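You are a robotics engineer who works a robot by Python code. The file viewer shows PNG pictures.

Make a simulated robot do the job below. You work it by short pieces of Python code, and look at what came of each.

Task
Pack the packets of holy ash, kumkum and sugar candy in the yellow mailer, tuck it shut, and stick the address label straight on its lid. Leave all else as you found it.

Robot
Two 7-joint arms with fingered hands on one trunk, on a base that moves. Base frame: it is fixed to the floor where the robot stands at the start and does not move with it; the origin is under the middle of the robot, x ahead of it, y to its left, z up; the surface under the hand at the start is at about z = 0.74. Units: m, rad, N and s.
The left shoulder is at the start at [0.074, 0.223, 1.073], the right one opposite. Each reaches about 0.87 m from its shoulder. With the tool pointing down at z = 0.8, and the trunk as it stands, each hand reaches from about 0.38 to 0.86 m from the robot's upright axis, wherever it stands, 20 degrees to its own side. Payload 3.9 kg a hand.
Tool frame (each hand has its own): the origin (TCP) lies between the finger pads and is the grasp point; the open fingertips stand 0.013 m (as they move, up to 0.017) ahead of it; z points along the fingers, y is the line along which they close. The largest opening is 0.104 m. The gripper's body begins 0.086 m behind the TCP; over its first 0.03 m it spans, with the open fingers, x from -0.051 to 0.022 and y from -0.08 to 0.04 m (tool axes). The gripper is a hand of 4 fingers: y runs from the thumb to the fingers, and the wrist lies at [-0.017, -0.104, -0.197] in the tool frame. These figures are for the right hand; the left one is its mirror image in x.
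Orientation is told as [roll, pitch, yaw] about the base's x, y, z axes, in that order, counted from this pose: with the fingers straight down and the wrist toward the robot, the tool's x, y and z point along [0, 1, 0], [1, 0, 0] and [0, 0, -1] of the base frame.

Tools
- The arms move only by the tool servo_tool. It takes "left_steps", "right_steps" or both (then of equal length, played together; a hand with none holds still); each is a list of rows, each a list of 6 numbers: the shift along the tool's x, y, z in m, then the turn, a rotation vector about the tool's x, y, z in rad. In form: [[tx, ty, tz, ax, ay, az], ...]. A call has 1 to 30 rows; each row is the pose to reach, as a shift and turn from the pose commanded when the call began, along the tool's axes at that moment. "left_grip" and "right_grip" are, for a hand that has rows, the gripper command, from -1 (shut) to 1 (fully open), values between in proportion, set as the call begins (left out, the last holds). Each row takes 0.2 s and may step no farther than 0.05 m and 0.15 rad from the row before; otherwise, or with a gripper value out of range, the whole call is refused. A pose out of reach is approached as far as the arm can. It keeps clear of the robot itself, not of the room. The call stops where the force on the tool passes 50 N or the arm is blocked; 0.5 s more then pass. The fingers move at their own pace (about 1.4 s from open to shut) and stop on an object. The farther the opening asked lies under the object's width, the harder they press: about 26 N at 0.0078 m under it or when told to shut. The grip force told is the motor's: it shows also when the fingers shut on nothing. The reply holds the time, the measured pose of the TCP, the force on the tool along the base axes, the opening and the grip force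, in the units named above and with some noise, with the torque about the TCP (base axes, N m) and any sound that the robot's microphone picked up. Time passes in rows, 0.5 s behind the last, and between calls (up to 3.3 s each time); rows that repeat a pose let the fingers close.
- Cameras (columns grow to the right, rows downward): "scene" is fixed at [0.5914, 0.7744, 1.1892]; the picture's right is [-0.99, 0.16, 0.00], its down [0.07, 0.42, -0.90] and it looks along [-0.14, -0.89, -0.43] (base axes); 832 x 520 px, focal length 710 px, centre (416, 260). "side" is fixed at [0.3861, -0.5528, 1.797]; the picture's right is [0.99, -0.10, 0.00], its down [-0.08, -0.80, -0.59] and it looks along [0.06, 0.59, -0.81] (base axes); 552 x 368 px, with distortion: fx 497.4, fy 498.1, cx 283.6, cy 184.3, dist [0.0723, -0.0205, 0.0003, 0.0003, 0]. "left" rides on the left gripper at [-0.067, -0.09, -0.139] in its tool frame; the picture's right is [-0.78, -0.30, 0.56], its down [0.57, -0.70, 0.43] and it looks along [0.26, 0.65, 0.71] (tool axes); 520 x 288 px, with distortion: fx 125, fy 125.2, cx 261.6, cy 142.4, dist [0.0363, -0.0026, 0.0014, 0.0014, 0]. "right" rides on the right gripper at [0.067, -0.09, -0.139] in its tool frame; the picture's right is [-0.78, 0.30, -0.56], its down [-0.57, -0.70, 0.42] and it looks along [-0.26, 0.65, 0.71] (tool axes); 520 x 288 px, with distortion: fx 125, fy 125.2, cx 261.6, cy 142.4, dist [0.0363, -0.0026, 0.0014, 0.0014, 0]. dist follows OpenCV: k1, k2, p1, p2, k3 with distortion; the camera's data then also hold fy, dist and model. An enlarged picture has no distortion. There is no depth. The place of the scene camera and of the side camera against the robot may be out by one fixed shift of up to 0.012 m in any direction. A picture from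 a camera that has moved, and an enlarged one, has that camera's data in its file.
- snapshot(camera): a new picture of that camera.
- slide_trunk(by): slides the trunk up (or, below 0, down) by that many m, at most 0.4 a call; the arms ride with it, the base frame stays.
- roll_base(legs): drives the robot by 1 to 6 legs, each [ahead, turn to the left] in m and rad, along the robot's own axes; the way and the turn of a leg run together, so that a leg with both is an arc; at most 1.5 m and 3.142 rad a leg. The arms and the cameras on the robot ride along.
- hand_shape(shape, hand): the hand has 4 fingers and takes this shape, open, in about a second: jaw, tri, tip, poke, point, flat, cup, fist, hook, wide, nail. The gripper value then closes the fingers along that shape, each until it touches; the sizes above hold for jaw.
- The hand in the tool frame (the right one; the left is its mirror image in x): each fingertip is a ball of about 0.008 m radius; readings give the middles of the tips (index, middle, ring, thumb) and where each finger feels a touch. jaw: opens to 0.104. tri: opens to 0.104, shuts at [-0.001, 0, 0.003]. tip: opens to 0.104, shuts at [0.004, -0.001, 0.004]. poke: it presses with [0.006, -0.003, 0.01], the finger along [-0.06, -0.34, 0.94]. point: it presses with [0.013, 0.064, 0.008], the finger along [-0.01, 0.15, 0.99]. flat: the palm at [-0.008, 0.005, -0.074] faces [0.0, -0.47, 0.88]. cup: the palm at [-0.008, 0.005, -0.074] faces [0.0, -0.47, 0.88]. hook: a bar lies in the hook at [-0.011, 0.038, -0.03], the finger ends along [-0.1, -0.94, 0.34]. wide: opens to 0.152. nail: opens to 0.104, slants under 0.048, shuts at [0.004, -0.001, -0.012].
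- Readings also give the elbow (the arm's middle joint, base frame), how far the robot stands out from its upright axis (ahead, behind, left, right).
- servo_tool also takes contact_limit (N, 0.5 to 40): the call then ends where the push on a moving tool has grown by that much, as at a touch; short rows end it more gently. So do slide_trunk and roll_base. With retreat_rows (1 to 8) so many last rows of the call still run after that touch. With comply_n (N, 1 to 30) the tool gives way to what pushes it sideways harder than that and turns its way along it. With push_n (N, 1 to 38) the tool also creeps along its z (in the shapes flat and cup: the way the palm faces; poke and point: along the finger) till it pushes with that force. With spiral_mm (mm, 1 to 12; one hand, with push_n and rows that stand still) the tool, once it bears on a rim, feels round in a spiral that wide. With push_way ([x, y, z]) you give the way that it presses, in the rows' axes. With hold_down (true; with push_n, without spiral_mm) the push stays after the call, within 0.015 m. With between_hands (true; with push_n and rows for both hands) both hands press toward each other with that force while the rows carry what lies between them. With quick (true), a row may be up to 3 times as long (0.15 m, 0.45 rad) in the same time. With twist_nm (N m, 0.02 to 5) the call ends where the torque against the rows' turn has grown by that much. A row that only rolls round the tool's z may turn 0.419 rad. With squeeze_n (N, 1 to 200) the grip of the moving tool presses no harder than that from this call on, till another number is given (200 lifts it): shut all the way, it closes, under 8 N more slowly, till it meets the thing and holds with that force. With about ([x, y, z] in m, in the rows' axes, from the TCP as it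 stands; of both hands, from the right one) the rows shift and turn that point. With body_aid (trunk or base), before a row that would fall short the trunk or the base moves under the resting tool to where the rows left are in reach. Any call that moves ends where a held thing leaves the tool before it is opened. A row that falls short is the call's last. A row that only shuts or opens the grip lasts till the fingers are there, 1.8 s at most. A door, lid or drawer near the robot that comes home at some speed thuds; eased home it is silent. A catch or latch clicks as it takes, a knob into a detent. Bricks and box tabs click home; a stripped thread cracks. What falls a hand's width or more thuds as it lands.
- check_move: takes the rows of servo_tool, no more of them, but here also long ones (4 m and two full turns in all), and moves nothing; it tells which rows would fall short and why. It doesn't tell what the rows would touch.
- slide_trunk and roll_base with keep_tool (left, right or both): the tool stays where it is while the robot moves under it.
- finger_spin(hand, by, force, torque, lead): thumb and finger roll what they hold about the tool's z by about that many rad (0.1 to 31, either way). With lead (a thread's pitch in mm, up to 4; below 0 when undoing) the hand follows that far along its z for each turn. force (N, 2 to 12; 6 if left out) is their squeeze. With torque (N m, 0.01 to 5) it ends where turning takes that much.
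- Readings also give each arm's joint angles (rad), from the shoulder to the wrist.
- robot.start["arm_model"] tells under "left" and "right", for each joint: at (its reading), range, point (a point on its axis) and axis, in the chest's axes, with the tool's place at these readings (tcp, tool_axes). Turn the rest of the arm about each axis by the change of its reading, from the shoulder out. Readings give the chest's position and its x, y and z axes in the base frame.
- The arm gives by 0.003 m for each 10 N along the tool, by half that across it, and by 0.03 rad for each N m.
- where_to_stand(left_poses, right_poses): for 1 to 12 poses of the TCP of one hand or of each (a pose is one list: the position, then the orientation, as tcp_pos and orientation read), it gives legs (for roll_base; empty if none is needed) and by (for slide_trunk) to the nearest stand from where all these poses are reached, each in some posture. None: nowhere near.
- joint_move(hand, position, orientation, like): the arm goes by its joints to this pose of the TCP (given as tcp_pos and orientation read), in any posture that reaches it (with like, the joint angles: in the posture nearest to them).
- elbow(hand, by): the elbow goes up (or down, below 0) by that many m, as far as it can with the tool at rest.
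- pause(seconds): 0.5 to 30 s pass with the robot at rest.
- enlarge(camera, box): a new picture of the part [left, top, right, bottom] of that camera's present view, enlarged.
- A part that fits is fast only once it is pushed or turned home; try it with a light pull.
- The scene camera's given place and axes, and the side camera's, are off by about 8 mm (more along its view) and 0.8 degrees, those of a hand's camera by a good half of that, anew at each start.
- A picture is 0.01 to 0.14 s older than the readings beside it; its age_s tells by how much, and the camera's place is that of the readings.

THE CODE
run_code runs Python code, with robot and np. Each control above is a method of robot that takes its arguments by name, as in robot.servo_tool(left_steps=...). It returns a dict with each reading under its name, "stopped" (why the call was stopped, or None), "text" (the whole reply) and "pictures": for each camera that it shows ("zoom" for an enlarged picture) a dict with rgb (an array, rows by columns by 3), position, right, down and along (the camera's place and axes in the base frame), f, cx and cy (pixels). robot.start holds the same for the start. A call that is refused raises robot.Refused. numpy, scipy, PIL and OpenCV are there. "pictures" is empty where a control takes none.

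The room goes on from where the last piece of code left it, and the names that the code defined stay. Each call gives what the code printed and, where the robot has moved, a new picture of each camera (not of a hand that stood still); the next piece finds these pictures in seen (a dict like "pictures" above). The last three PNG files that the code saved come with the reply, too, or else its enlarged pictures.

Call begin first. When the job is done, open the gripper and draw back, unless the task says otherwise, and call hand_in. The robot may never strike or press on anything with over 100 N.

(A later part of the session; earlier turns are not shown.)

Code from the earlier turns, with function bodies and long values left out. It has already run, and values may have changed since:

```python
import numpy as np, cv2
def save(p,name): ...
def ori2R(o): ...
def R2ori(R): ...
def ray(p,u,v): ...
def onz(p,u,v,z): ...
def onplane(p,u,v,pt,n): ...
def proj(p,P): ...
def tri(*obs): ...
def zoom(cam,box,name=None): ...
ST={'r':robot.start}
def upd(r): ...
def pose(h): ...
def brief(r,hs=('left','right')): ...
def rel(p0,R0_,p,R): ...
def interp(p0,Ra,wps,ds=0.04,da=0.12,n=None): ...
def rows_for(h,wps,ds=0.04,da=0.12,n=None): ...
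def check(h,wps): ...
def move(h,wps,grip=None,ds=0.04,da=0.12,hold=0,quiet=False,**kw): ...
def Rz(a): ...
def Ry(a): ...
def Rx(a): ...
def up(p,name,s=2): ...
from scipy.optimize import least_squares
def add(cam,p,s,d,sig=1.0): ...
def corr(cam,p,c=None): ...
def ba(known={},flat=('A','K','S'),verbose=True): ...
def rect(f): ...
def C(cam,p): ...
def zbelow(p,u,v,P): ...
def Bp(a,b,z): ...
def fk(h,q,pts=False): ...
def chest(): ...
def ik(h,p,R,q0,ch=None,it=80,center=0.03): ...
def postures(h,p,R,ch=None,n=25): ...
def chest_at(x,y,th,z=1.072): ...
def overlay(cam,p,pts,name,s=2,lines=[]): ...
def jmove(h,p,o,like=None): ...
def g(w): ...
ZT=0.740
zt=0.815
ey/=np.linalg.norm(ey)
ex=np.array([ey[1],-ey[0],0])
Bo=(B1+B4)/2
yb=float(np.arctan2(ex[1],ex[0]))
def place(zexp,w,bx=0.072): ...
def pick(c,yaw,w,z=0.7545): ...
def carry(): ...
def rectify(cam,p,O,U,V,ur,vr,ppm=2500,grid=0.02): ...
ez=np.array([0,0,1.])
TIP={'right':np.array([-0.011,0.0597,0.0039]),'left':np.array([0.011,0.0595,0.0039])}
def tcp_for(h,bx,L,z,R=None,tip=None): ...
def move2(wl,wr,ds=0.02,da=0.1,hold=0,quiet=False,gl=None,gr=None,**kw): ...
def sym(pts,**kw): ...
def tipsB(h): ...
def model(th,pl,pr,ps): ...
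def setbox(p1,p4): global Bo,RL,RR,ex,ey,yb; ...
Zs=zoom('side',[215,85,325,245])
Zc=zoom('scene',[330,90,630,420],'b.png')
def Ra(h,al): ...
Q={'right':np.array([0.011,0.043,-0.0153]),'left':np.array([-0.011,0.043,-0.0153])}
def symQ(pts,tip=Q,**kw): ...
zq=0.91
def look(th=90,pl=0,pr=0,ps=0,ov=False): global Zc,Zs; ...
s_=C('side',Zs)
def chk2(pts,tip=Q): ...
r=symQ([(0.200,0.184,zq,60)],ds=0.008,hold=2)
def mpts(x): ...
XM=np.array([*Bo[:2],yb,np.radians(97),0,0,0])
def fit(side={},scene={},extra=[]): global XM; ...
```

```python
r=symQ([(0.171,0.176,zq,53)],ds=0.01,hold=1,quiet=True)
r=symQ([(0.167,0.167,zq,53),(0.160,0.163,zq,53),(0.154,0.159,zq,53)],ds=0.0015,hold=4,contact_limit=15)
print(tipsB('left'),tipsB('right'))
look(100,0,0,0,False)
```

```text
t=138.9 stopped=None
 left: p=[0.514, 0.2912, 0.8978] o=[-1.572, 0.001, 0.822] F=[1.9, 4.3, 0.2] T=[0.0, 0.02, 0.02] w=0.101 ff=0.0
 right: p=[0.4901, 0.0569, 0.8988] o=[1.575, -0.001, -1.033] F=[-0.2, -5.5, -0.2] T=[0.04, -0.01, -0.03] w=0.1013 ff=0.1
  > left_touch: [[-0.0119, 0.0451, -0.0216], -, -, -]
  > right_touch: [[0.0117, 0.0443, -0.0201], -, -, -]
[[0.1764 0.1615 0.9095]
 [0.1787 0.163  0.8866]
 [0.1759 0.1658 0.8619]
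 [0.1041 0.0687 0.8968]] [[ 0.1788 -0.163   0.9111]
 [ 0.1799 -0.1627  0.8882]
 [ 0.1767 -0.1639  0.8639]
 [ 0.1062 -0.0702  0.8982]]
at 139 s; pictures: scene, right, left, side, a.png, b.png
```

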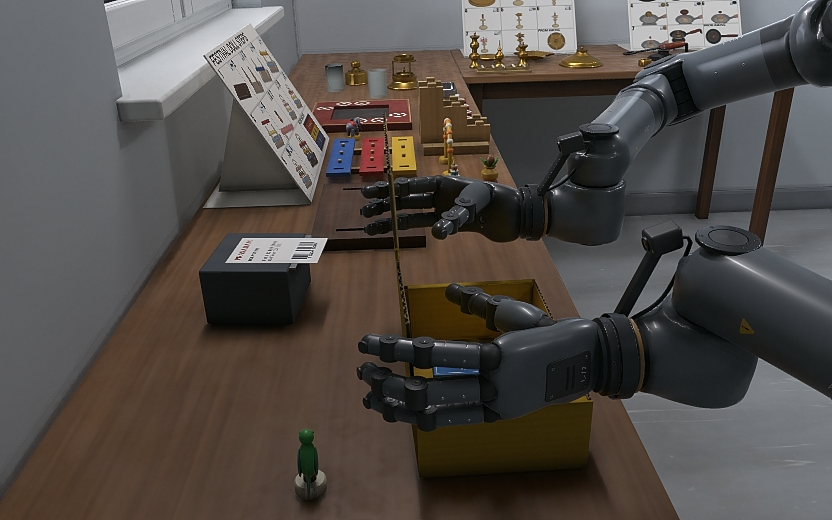

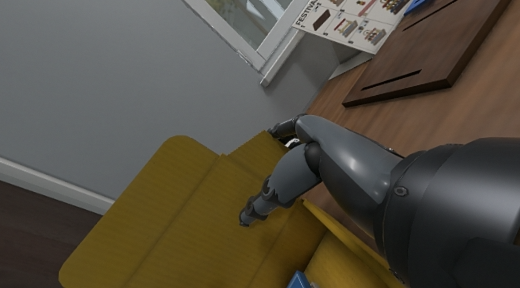

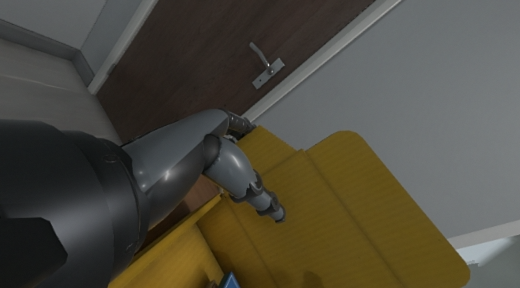

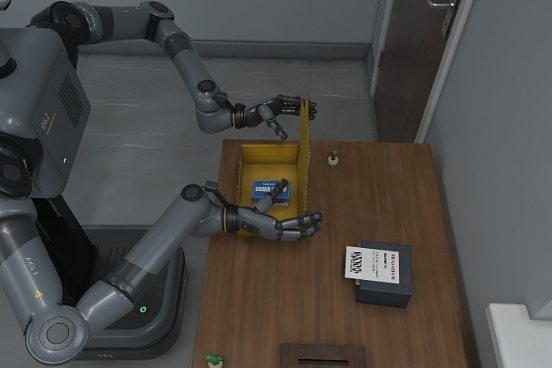

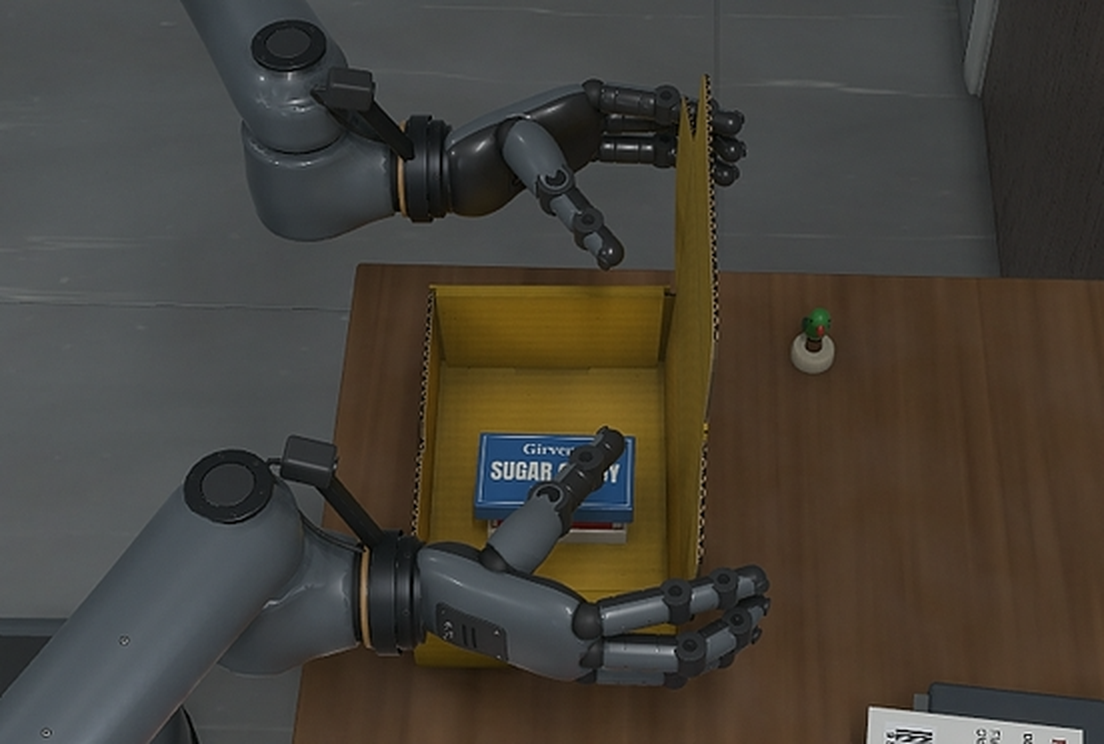

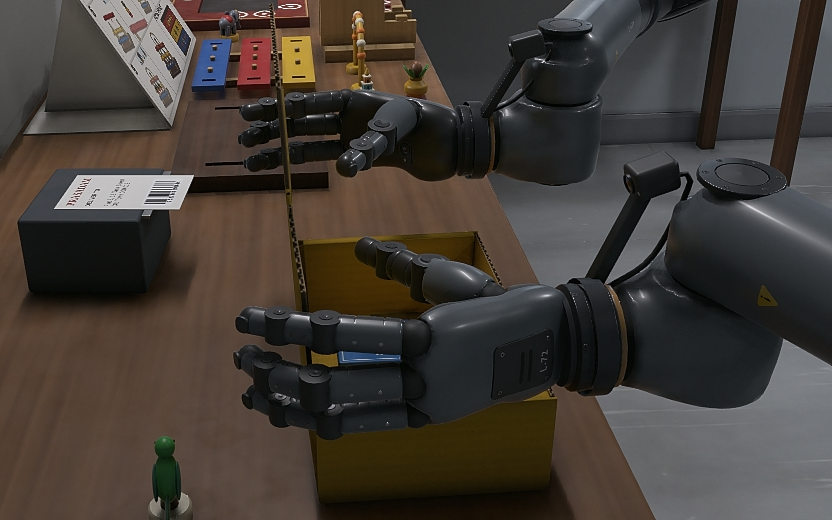

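```python
r=symQ([(0.150,0.1555,zq,53)],ds=0.0007,hold=4,contact_limit=10)
print(tipsB('left'),tipsB('right'))
look(100,0,0,0,False)
```

```text
t=142.4 stopped=None
 left: p=[0.5094, 0.285, 0.8998] o=[-1.568, -0.005, 0.817] F=[0.2, 5.0, 1.2] T=[-0.07, 0.01, 0.01] w=0.1009 ff=0.0
 right: p=[0.4864, 0.0611, 0.9009] o=[1.578, -0.005, -1.033] F=[-0.8, -6.9, 1.8] T=[0.03, -0.01, 0.0] w=0.1011 ff=0.1
  > left_touch: [[-0.0117, 0.0397, -0.0307], -, -, -]
  > right_touch: [[0.0124, 0.0382, -0.031], -, -, -]
[[0.1709 0.1485 0.9107]
 [0.175  0.1562 0.889 ]
 [0.1722 0.1592 0.8643]
 [0.1002 0.061  0.9003]] [[ 0.1705 -0.15    0.9122]
 [ 0.1758 -0.159   0.8905]
 [ 0.1727 -0.1602  0.8662]
 [ 0.1021 -0.0664  0.9001]]
at 143 s; pictures: scene, right, left, side, a.png, b.png
```

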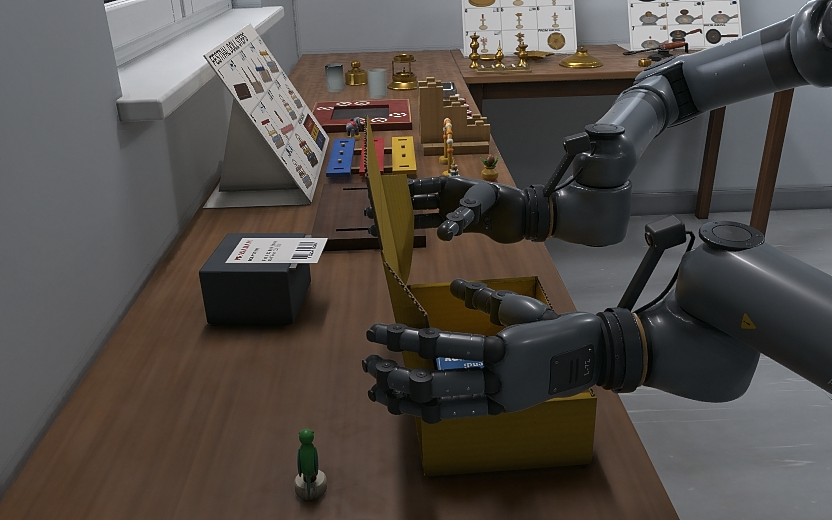

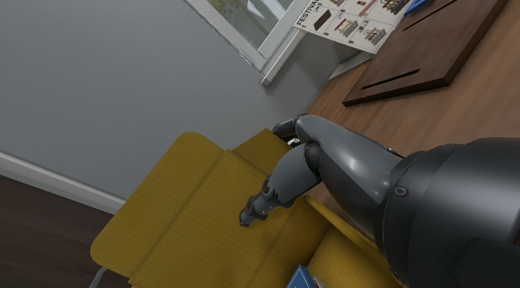

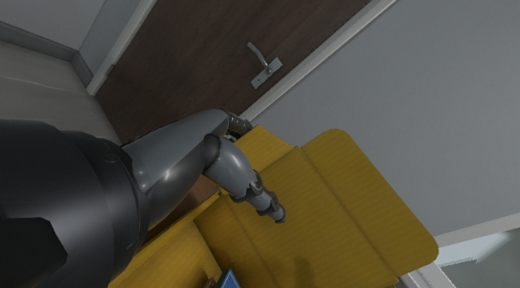

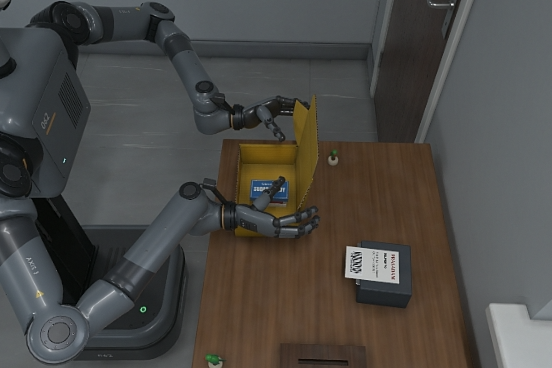

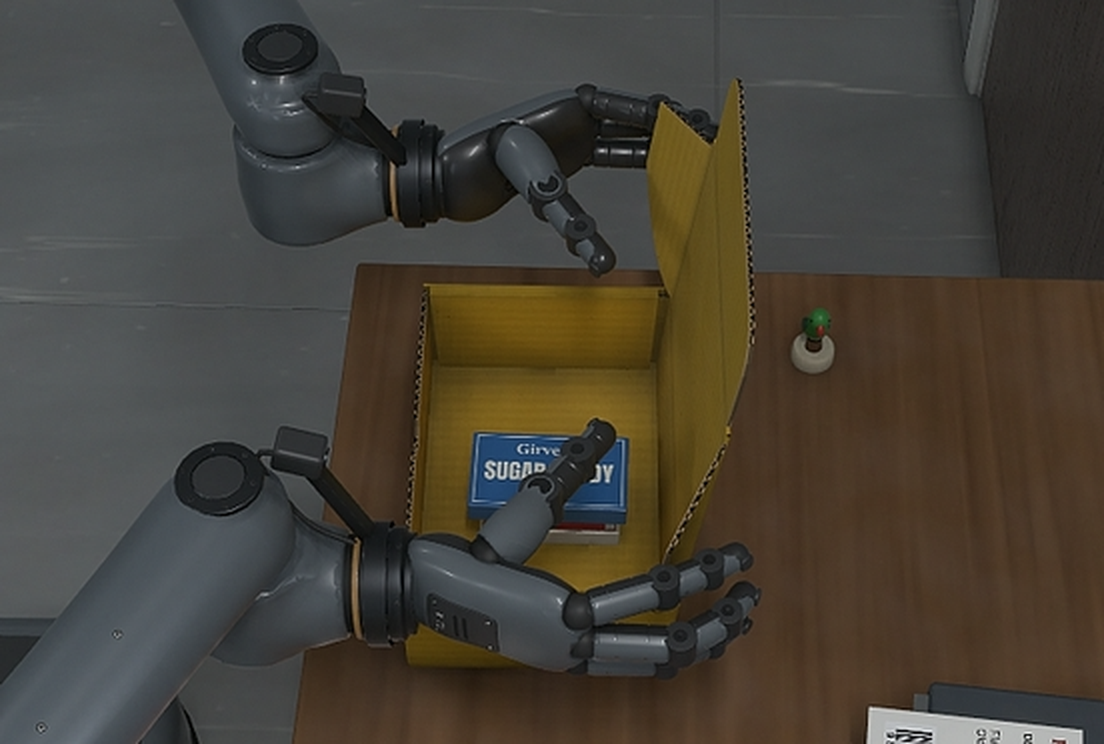

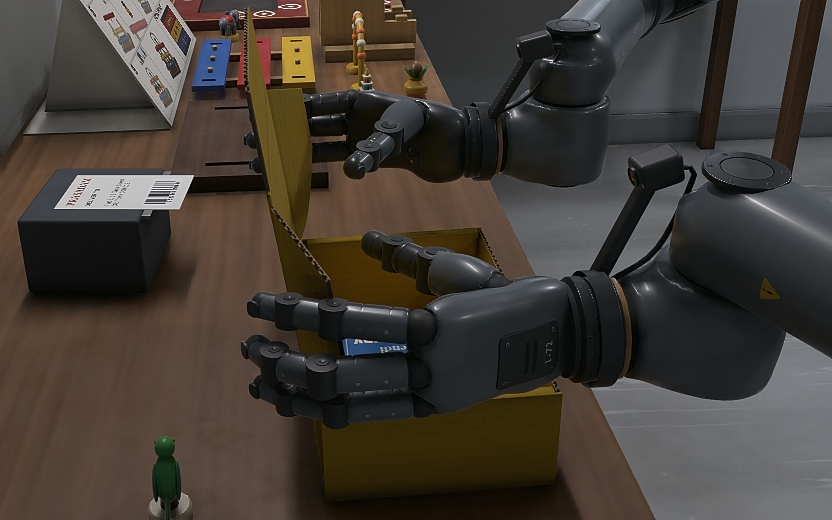

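```python
fit(side=dict(B1=(425,284),wl=(664,103),cr=(729,429),cl=(715,141),fl=(742,82),b4=(408,663)),scene=dict(B4=(483,228),B1=(562,391),b1=(557,484),b2=(326,498),fr=(247,9),wr=(302,88),cl=(268,194)))
for h in('left','right'):
    p,R=pose(h); T=p+R@np.array(ST['r'][h+'_touch'][0]); print(h,(T-Bo)@ex,(T-Bo)@ey,T[2]); print(tipsB(h))
```

```text
box [0.3515 0.1852 0.815 ] -0.10843633489953129 0.23399999999999999
lid,wl,wr,flap [102.1  22.7  25.2   3.4] res [-1.8  2.  -0.1 -1.6 -0.7  4.1  0.9 -0.  -0.5  2.8 -0.4  4.  -0.8  0.5  0.3  4.1 -4.2  1.6  0.5  1.  -0.4 -2.9 -0.1 -4.5  0.2  0.8]
left 0.1454701499552822 0.1664132449969449 0.9117841532277163
[[0.181  0.1538 0.9107]
 [0.185  0.1615 0.889 ]
 [0.1823 0.1645 0.8643]
 [0.1104 0.0662 0.9003]]
right 0.14563948257031262 -0.15794417318031861 0.9132672133273074
[[ 0.1811 -0.1447  0.9122]
 [ 0.1864 -0.1536  0.8905]
 [ 0.1833 -0.1549  0.8662]
 [ 0.1125 -0.0613  0.9001]]
at 143 s; pictures: a.png, b.png
```

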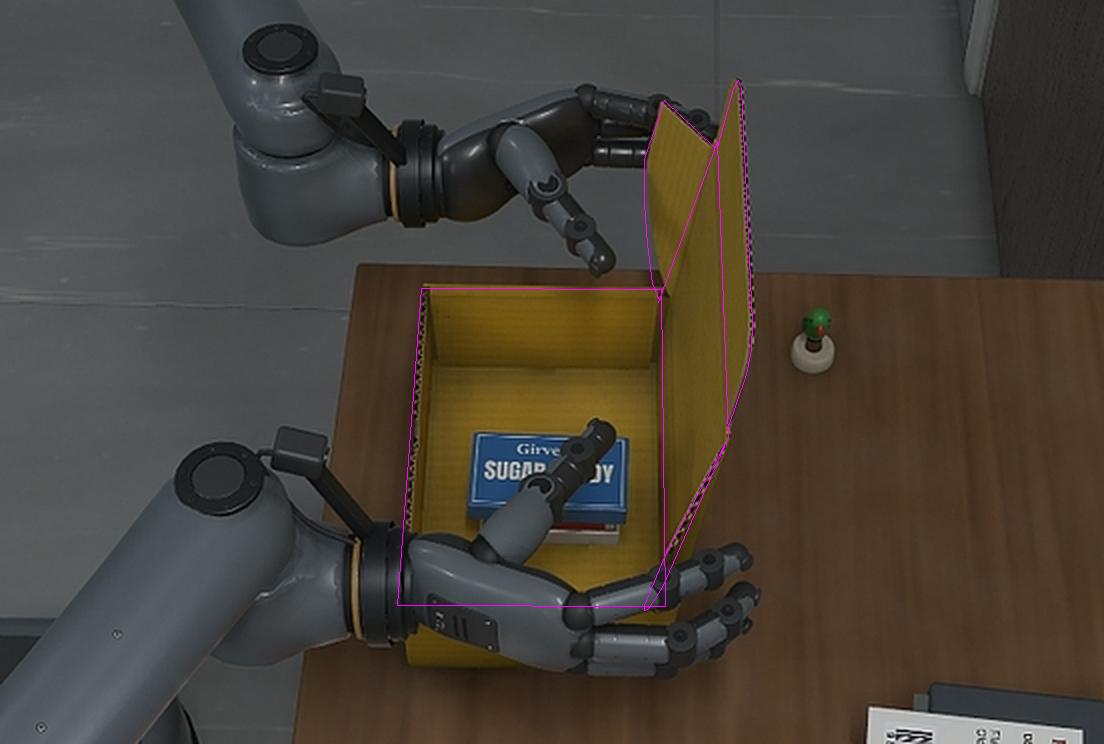

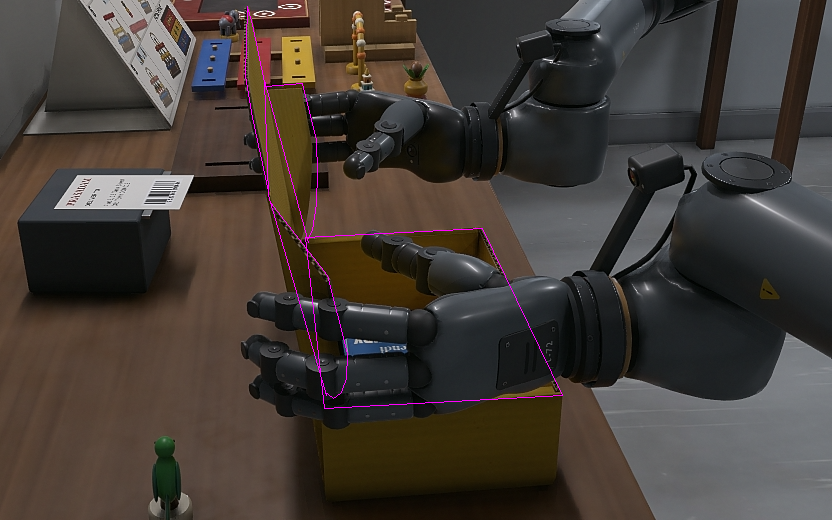

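```python
Bo=Bo+ey*0.004; XM[:2]=Bo[:2]
Q2={'right':np.array([0.012,0.039,-0.031]),'left':np.array([-0.012,0.039,-0.031])}
pts=[(0.168-0.061*np.sin(a),0.103+0.061*np.cos(a),0.912,53) for a in np.radians([35,45,55,63,70])]
r=symQ(pts,tip=Q2,ds=0.003,hold=4,contact_limit=10)
print(tipsB('left'),tipsB('right'))
look(100,70,70,3,True)
```

```text
t=148.2 stopped=None
 left: p=[0.4732, 0.2521, 0.8991] o=[-1.574, 0.001, 0.826] F=[0.5, 5.3, 1.3] T=[-0.05, -0.04, 0.15] w=0.1014 ff=0.1
 right: p=[0.4537, 0.1035, 0.8986] o=[1.566, -0.002, -1.04] F=[-0.1, -5.3, -0.1] T=[0.08, 0.0, -0.2] w=0.1012 ff=0.1
  > left_touch: [[-0.0104, 0.048, 0.0082], -, -, -]
  > right_touch: [[0.0119, 0.0472, 0.0067], -, -, -]
[[0.1484 0.1141 0.9115]
 [0.1522 0.1212 0.888 ]
 [0.1495 0.1239 0.8632]
 [0.0785 0.0266 0.8999]] [[ 0.1457 -0.1119  0.9104]
 [ 0.1489 -0.1193  0.888 ]
 [ 0.1455 -0.1207  0.8637]
 [ 0.0758 -0.0264  0.898 ]]
at 148 s; pictures: scene, right, left, side, a.png, b.png
```

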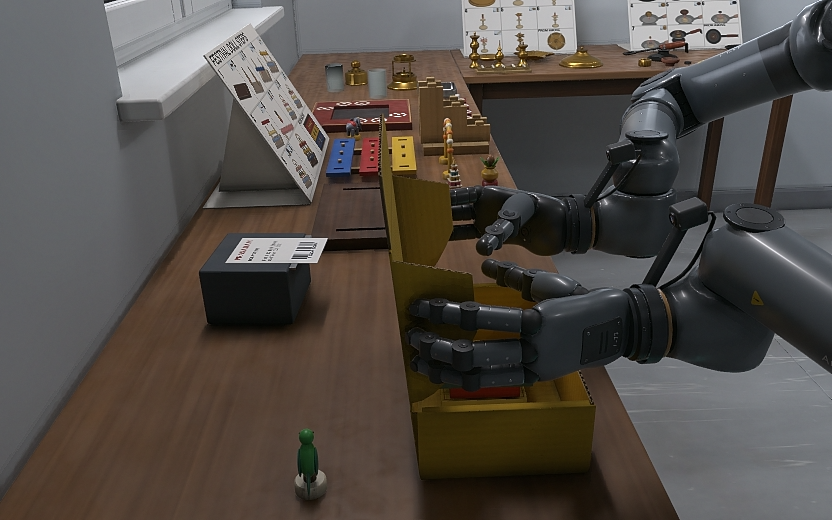

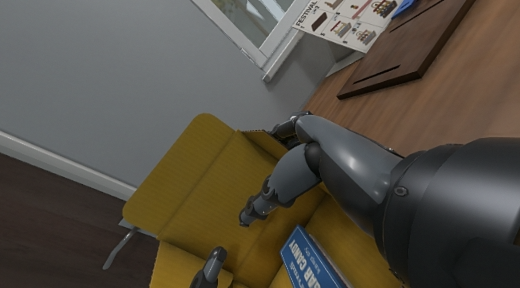

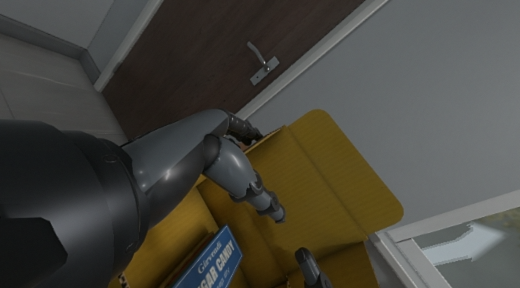

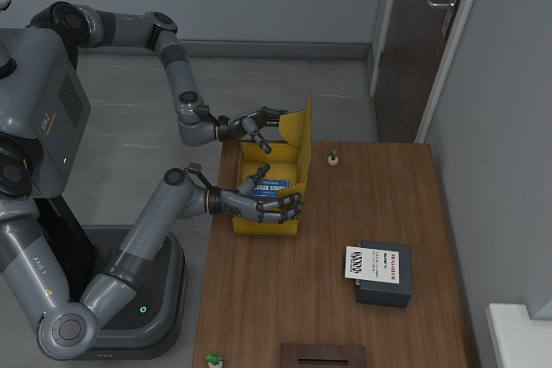

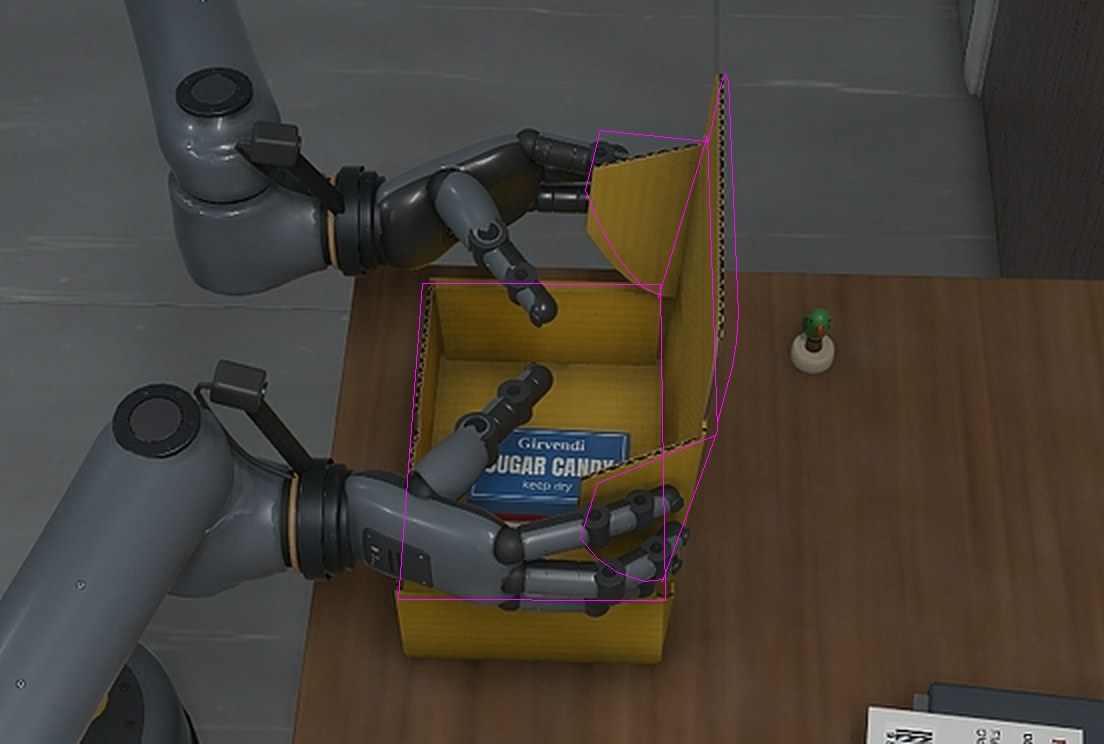

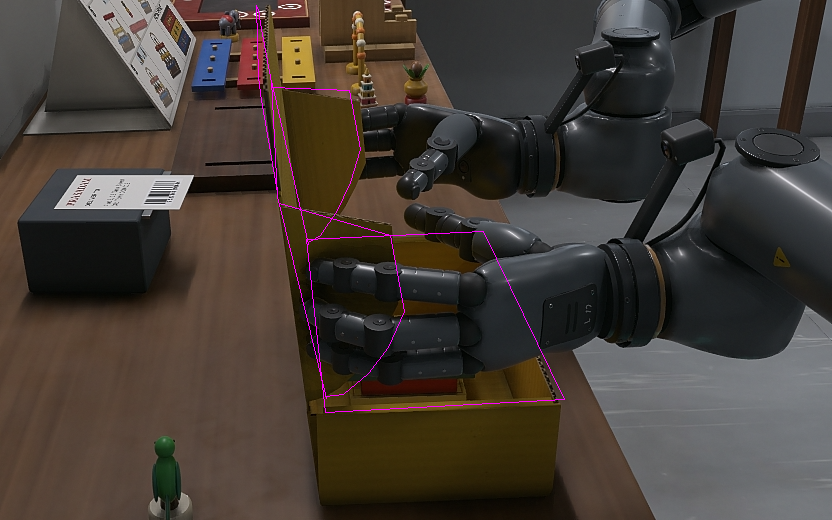

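```python
r=symQ([(0.111,0.135,0.912,53),(0.115,0.18,0.912,53)],tip=Q2,ds=0.005,hold=2)
r=symQ([(0.135,0.185,0.895,20)],tip=TIP,ds=0.01,hold=2)
print(tipsB('left'),tipsB('right'))
look(99,65,65,3,False)
```

```text
t=151.5 stopped=None
 left: p=[0.4811, 0.3039, 0.8999] o=[-1.568, 0.004, 0.808] F=[-0.5, 0.3, 0.1] T=[-0.01, -0.01, -0.05] w=0.1015 ff=0.0
 right: p=[0.4542, 0.0513, 0.8994] o=[1.564, 0.001, -1.025] F=[-0.8, 0.1, -0.3] T=[-0.02, -0.02, 0.01] w=0.1039 ff=0.1
t=153.3 stopped=None
 left: p=[0.4475, 0.3472, 0.9078] o=[-1.565, -0.002, 0.231] F=[-0.4, -0.5, 0.7] T=[-0.01, 0.02, -0.02] w=0.1015 ff=0.1
 right: p=[0.4113, 0.0133, 0.9055] o=[1.574, -0.004, -0.456] F=[-0.1, 0.2, -0.4] T=[0.03, 0.05, 0.0] w=0.1039 ff=0.1
[[0.1344 0.1838 0.9193]
 [0.1353 0.1836 0.8968]
 [0.1345 0.1877 0.8721]
 [0.0212 0.1465 0.9084]] [[ 0.1347 -0.1859  0.9181]
 [ 0.1351 -0.1848  0.895 ]
 [ 0.1331 -0.1876  0.8707]
 [ 0.0228 -0.1477  0.9048]]
at 153 s; pictures: scene, right, left, side, a.png, b.png
```

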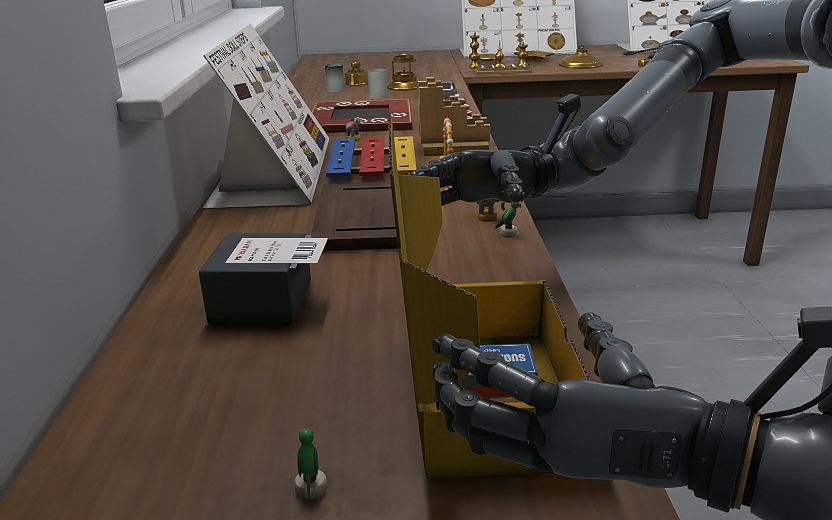

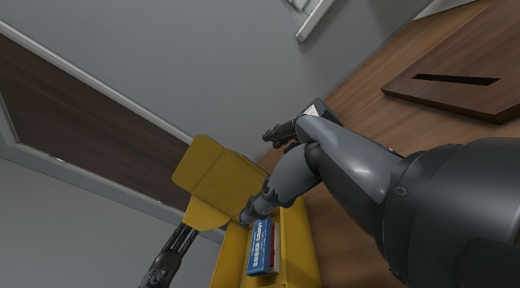

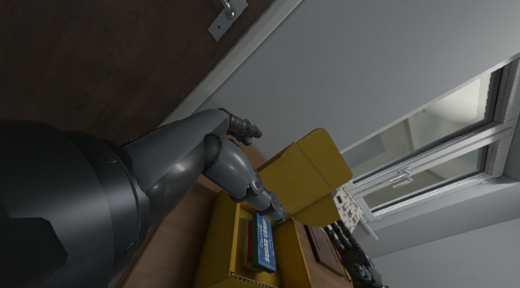

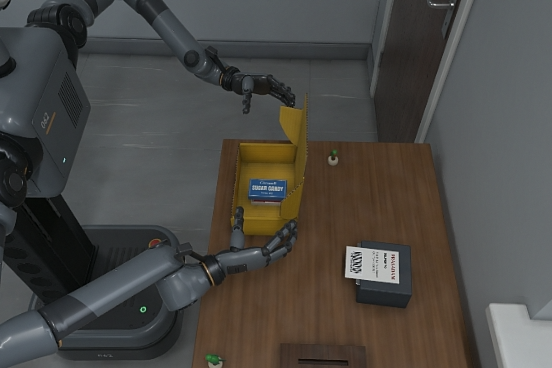

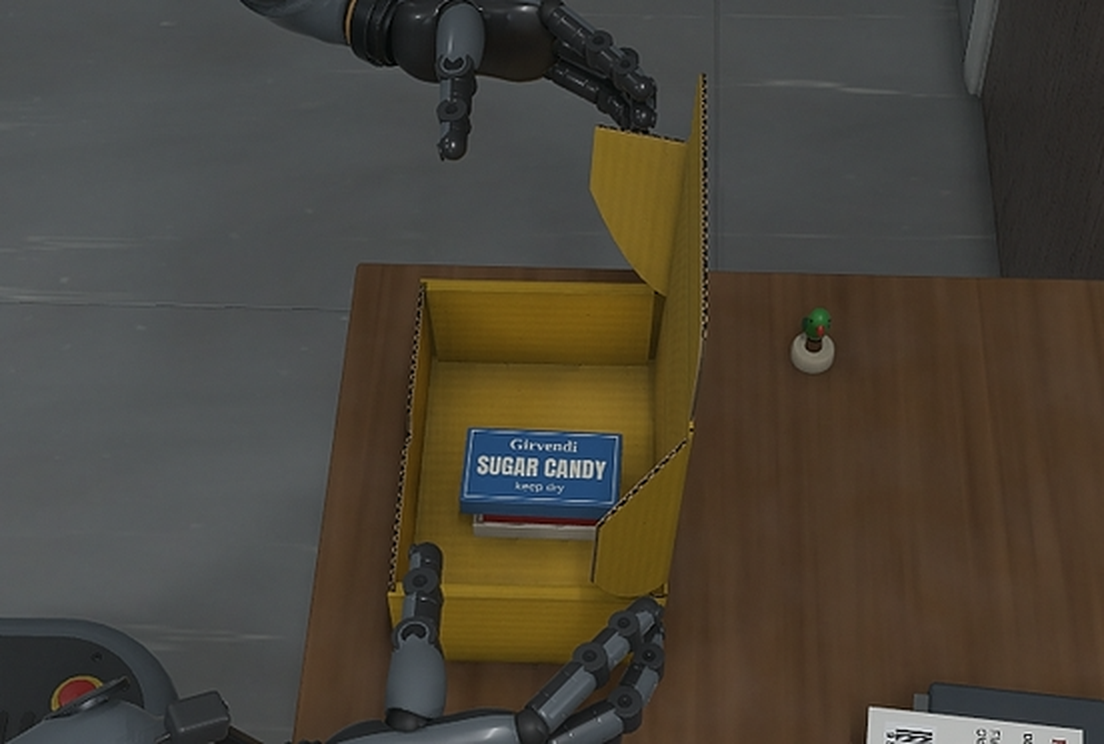

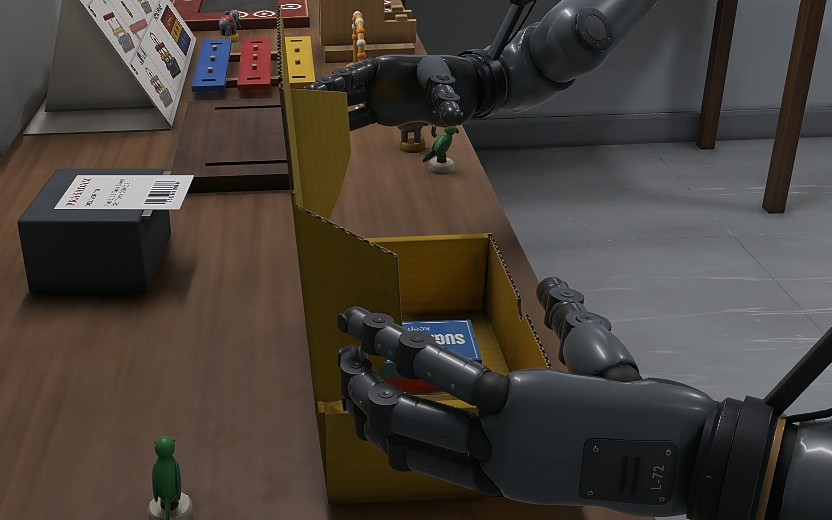

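```python
fit(side=dict(B1=(420,280),B4=(388,592),wl=(596,126),wr=(597,526),cr=(693,425),fl=(705,76),b4=(395,658),B3=(666,596)),scene=dict(B4=(491,234),b2=(329,504),wr=(346,93),wl=(397,255),cl=(294,197)))
```

```text
box [0.3493 0.1942 0.815 ] -0.12635126862224041 0.23399999999999999
lid,wl,wr,flap [96.6 57.1 45.5  1.5] res [ 0.2 -1.3  0.3 -0.2  0.4 -5.1  0.3 -3.9 -1.1  0.1 -0.   0.2  2.   0.  -5.4  0.5 -0.2 -1.1 -0.   1.4 -0.4 -5.5 -0.2 -2.7  0.7 -2.8]
at 153 s; pictures: a.png, b.png
```

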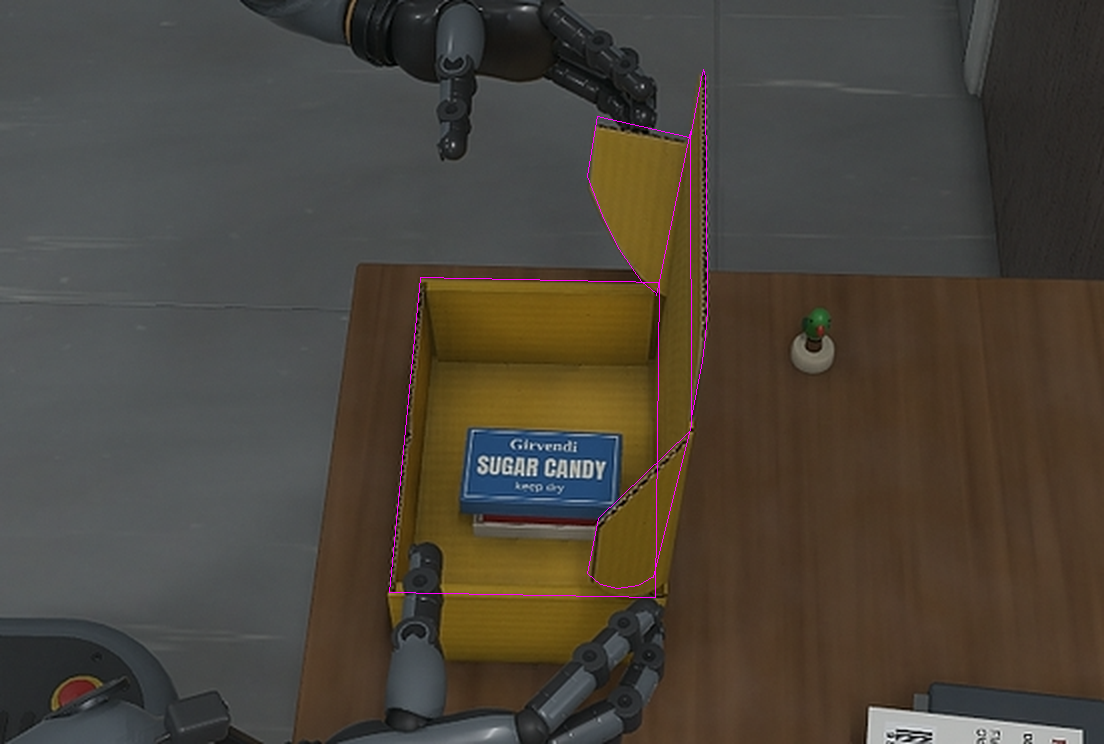

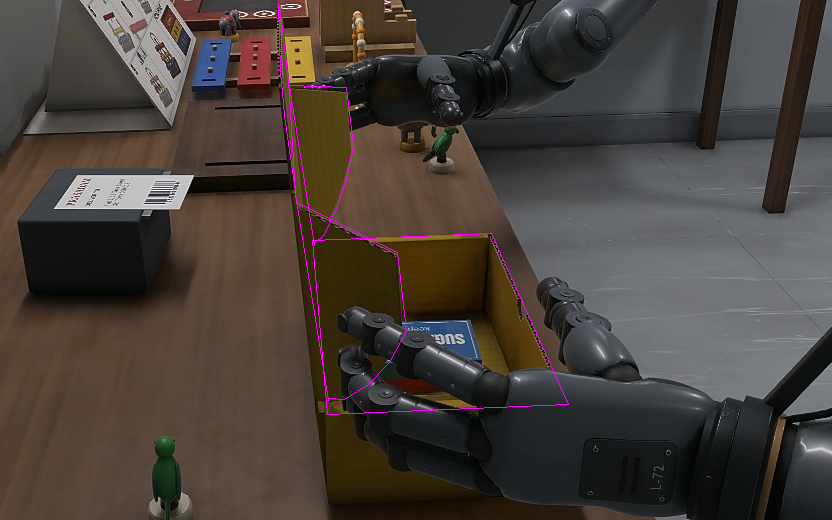

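```python
def Rp(al):
    a=np.radians(al); return np.c_[ey,np.cos(a)*ex+np.sin(a)*ez,np.sin(a)*ex-np.cos(a)*ez]
def edge(r,line,y=0.0):
    a=np.radians(line); return Bp(0.1485-r*np.cos(a),y,0.8165+r*np.sin(a))
def fl(r,line,al=53,tip=None): 
    tip=Q2['right'] if tip is None else tip
    return (edge(r,line)-Rp(al)@tip,Rp(al))
wp=[(tcp_for('right',0.08,0.22,0.96,Ra('right',30)),Ra('right',30)),(Bp(0.07,-0.2,1.0)+0,Rp(53)),(fl(0.245,85)[0]-ey*0.1,Rp(53)),fl(0.235,92)]
c=check('right',wp+[fl(0.14,86)])
print(ST['r']['right_joint angles'])
for q,m,el in postures('right',*fl(0.18,88)): print(q.round(2),round(m,2),el.round(2))
```

```text
right hand would fall short: row 2, 3, 4, 5 (row 2: joint 1, 5 at its end (1 is at the shoulder); short by 0.037 m and 1.117 rad; another posture of the arm reaches the last pose; with body_aid the robot looks for a place from which the rows are in reach)
right fingertips at the last pose, as now bent (base frame): [[0.526, 0.171, 0.952], [0.524, 0.148, 0.952], [0.518, 0.125, 0.954], [0.451, 0.169, 0.858]]
[0.192, 1.471, -0.616, 2.225, 1.894, 0.354, 0.932]
[ 0.62  0.56 -0.94  1.96 -0.65 -1.23  1.36] 0.56 [ 0.1  -0.1   0.87]
[ 2.31  0.48 -2.25  1.98 -2.67  1.39 -0.6 ] 0.2 [0.16 0.04 1.28]
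[ 0.48  0.43 -0.52  2.15  2.69  1.16 -2.28] 0.18 [ 0.07 -0.08  0.84]
at 153 s; pictures: scene, side
```

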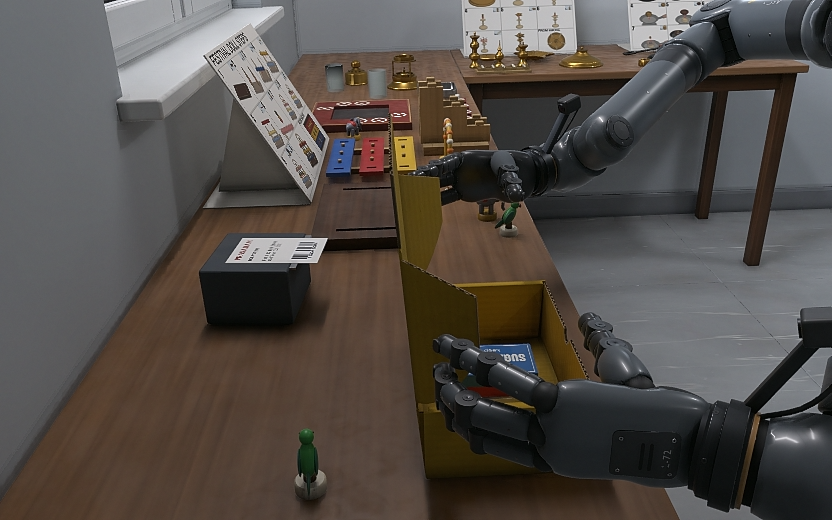

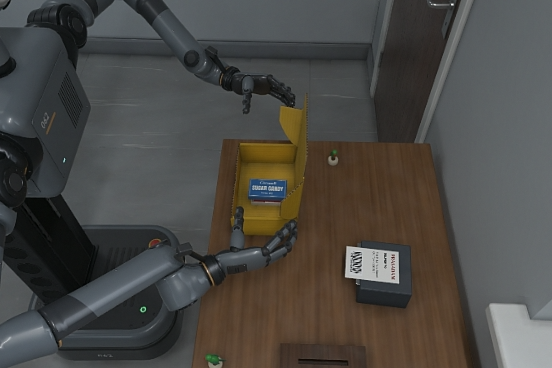

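```python
wp=[(tcp_for('right',0.12,0.22,0.95,Ra('right',-5)),Ra('right',-5)),(Bp(0.04,-0.24,0.97),ori2R([0.6,0,yb+0.2])),(Bp(0.05,-0.24,0.99),ori2R([0,-0.3,yb+0.2])),(Bp(0.08,-0.2,1.03),Rp(53)),(fl(0.245,85)[0]-ey*0.1,Rp(53)),fl(0.235,92)]
c=check('right',wp+[fl(0.14,86)])
def simpath(h,wps,q=None):
    q=np.array(ST['r'][h+'_joint angles']) if q is None else q; cur=pose(h)
    for w in wps:
        for p,R in interp(*cur,[w],0.03,0.1): q,e,m,el=ik(h,p,R,q,it=25,center=0.004)
        cur=(p,R); print(q.round(2),round(e,4),round(m,2),el.round(2))
simpath('right',wp+[fl(0.14,86)])
```

```text
every row is in reach
right fingertips at the last pose, as now bent (base frame): [[0.526, 0.171, 0.952], [0.524, 0.148, 0.952], [0.518, 0.125, 0.954], [0.451, 0.169, 0.858]]
[ 0.48  1.66 -1.01  1.9   0.6   0.79  2.3 ] 0.0 0.62 [-0.05 -0.26  1.09]
[ 0.93  1.9  -1.1   1.9  -0.61  0.69  3.  ] 0.0007 0.0 [-0.07 -0.25  1.16]
[ 0.12  2.56 -0.35  2.25 -0.29  0.01  2.69] 0.0 0.0 [-0.09 -0.14  1.31]
[-0.49  2.2   0.22  2.42 -0.27 -1.03  2.34] 0.0 0.1 [-0.05 -0.21  1.22]
[-0.97  2.57  0.75  2.2  -0.07 -1.2   2.39] 0.0018 0.0 [ 0.06 -0.15  1.23]
[-1.15  2.57  1.05  2.04  0.06 -1.35  2.28] 0.1724 0.0 [ 0.07 -0.16  1.21]
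[-1.15  2.57  0.87  2.08 -0.05 -1.54  2.51] 0.2598 0.0 [ 0.07 -0.16  1.2 ]
at 153 s; pictures: scene, side
```

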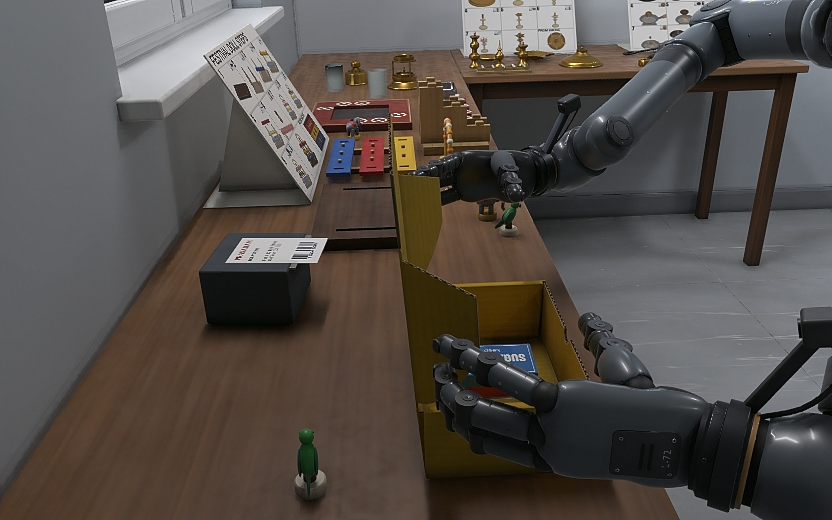

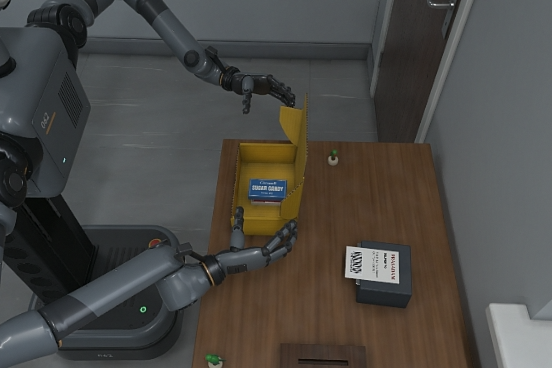

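```python
r=move('right',wp[:4],ds=0.03); print(r['right_joint angles'],r['right_elbow'])
if np.linalg.norm(pose('right')[0]-wp[3][0])<0.01:
    r=move('right',wp[4:],ds=0.02,hold=1); print(r['right_joint angles'],r['right_elbow'])
def look(ov=False,sbox=[205,60,345,255],cbox=[320,70,660,490]):
    global Zs,Zc
    a=np.degrees(XM[3:])
    Zs=zoom('side',sbox); overlay('side',Zs,[],'a.png',lines=model(*a) if ov else [])
    Zc=zoom('scene',cbox); overlay('scene',Zc,[],'b.png',s=1,lines=model(*a) if ov else [])
look(True); print(tipsB('right'))
```

```text
t=159.4 stopped=None
 right: p=[0.4038, -0.0147, 1.0305] o=[0.001, -0.923, -0.131] F=[-0.4, -0.4, 0.0] T=[0.03, -0.04, 0.0] w=0.1039 ff=0.0
[0.22, 1.381, -0.424, 2.468, -0.264, -1.037, 1.557] [-0.051, -0.2497, 1.0094]
t=162.4 stopped=None
 right: p=[0.5029, 0.1629, 1.0011] o=[-0.001, -0.918, -0.122] F=[-0.1, 0.3, -0.4] T=[0.0, -0.02, -0.03] w=0.1039 ff=0.0
[0.857, 0.681, -0.998, 2.002, -0.421, -1.335, 1.4] [0.1405, -0.1235, 0.936]
[[ 0.1946  0.0008  1.0464]
 [ 0.1955 -0.0223  1.0457]
 [ 0.1923 -0.0466  1.047 ]
 [ 0.1211 -0.0124  0.9538]]
at 162 s; pictures: scene, right, side, a.png, b.png
```

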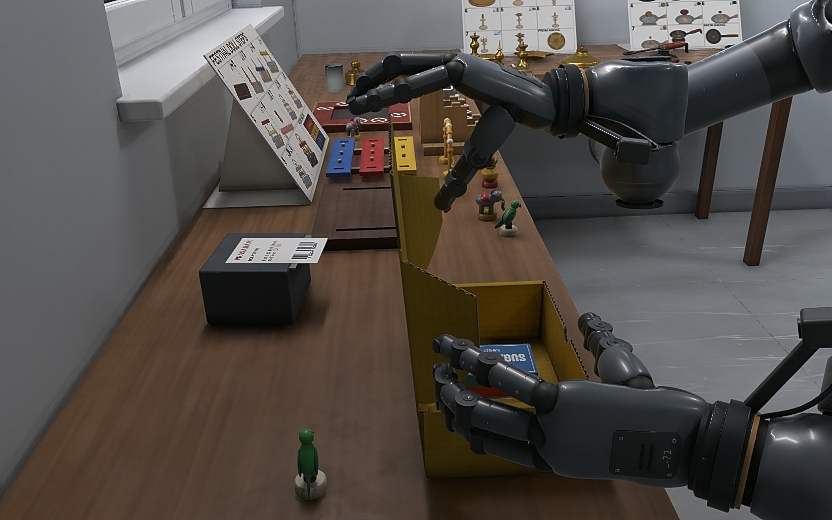

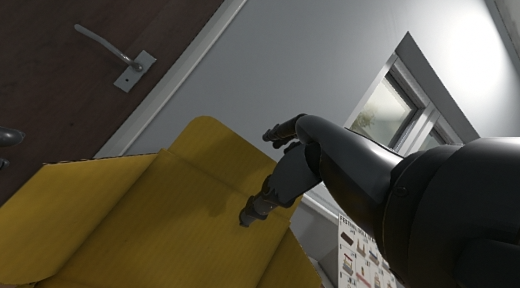

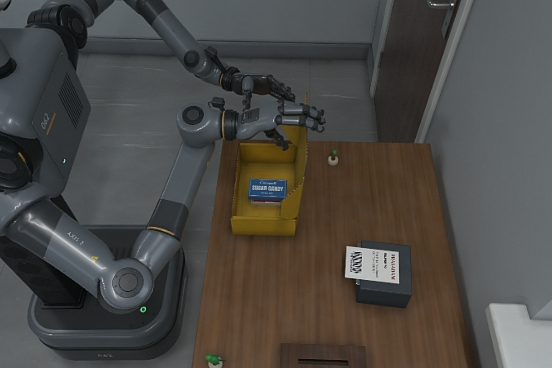

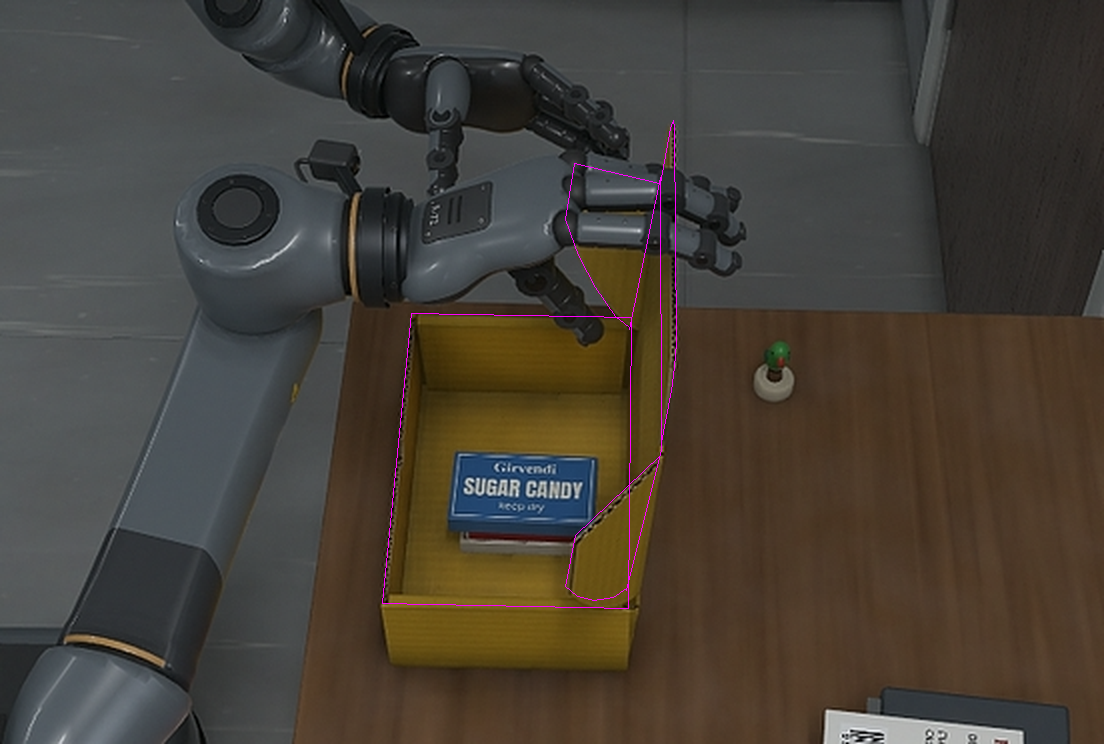

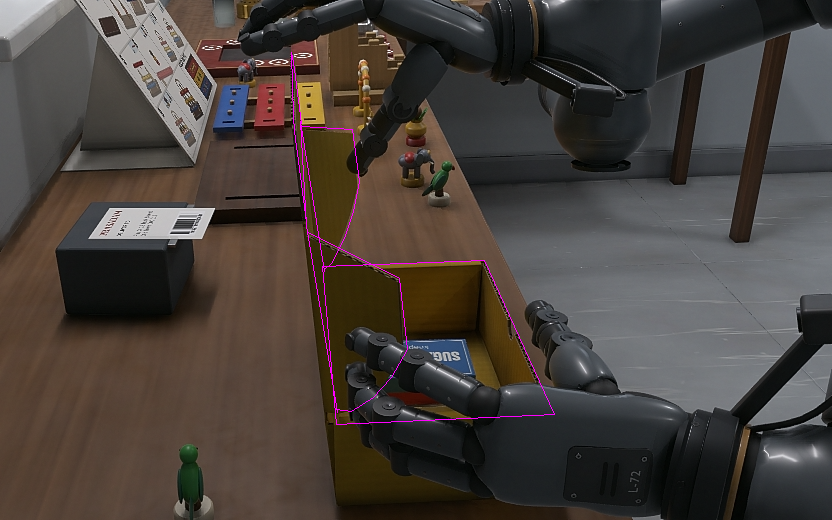

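```python
r=move('right',[fl(0.214,96.3)],ds=0.01,hold=1,quiet=True)
r=move('right',[fl(0.207,96),fl(0.204,93.5),fl(0.200,90.5),fl(0.196,88.5)],ds=0.0012,hold=4,contact_limit=14)
look(); print(tipsB('right'))
```

```text
t=171.6 stopped=None
 right: p=[0.4889, 0.164, 0.9698] o=[0.015, -0.938, -0.141] F=[0.1, -0.5, 12.1] T=[0.16, 0.02, 0.02] w=0.1003 ff=0.1
  > right_touch: [[0.0117, 0.0382, -0.0338], -, -, -]
[[ 0.175  -0.0017  1.0066]
 [ 0.1805 -0.0236  1.0151]
 [ 0.1771 -0.0479  1.0161]
 [ 0.108  -0.0124  0.9218]]
at 172 s; pictures: scene, right, side, a.png, b.png
```

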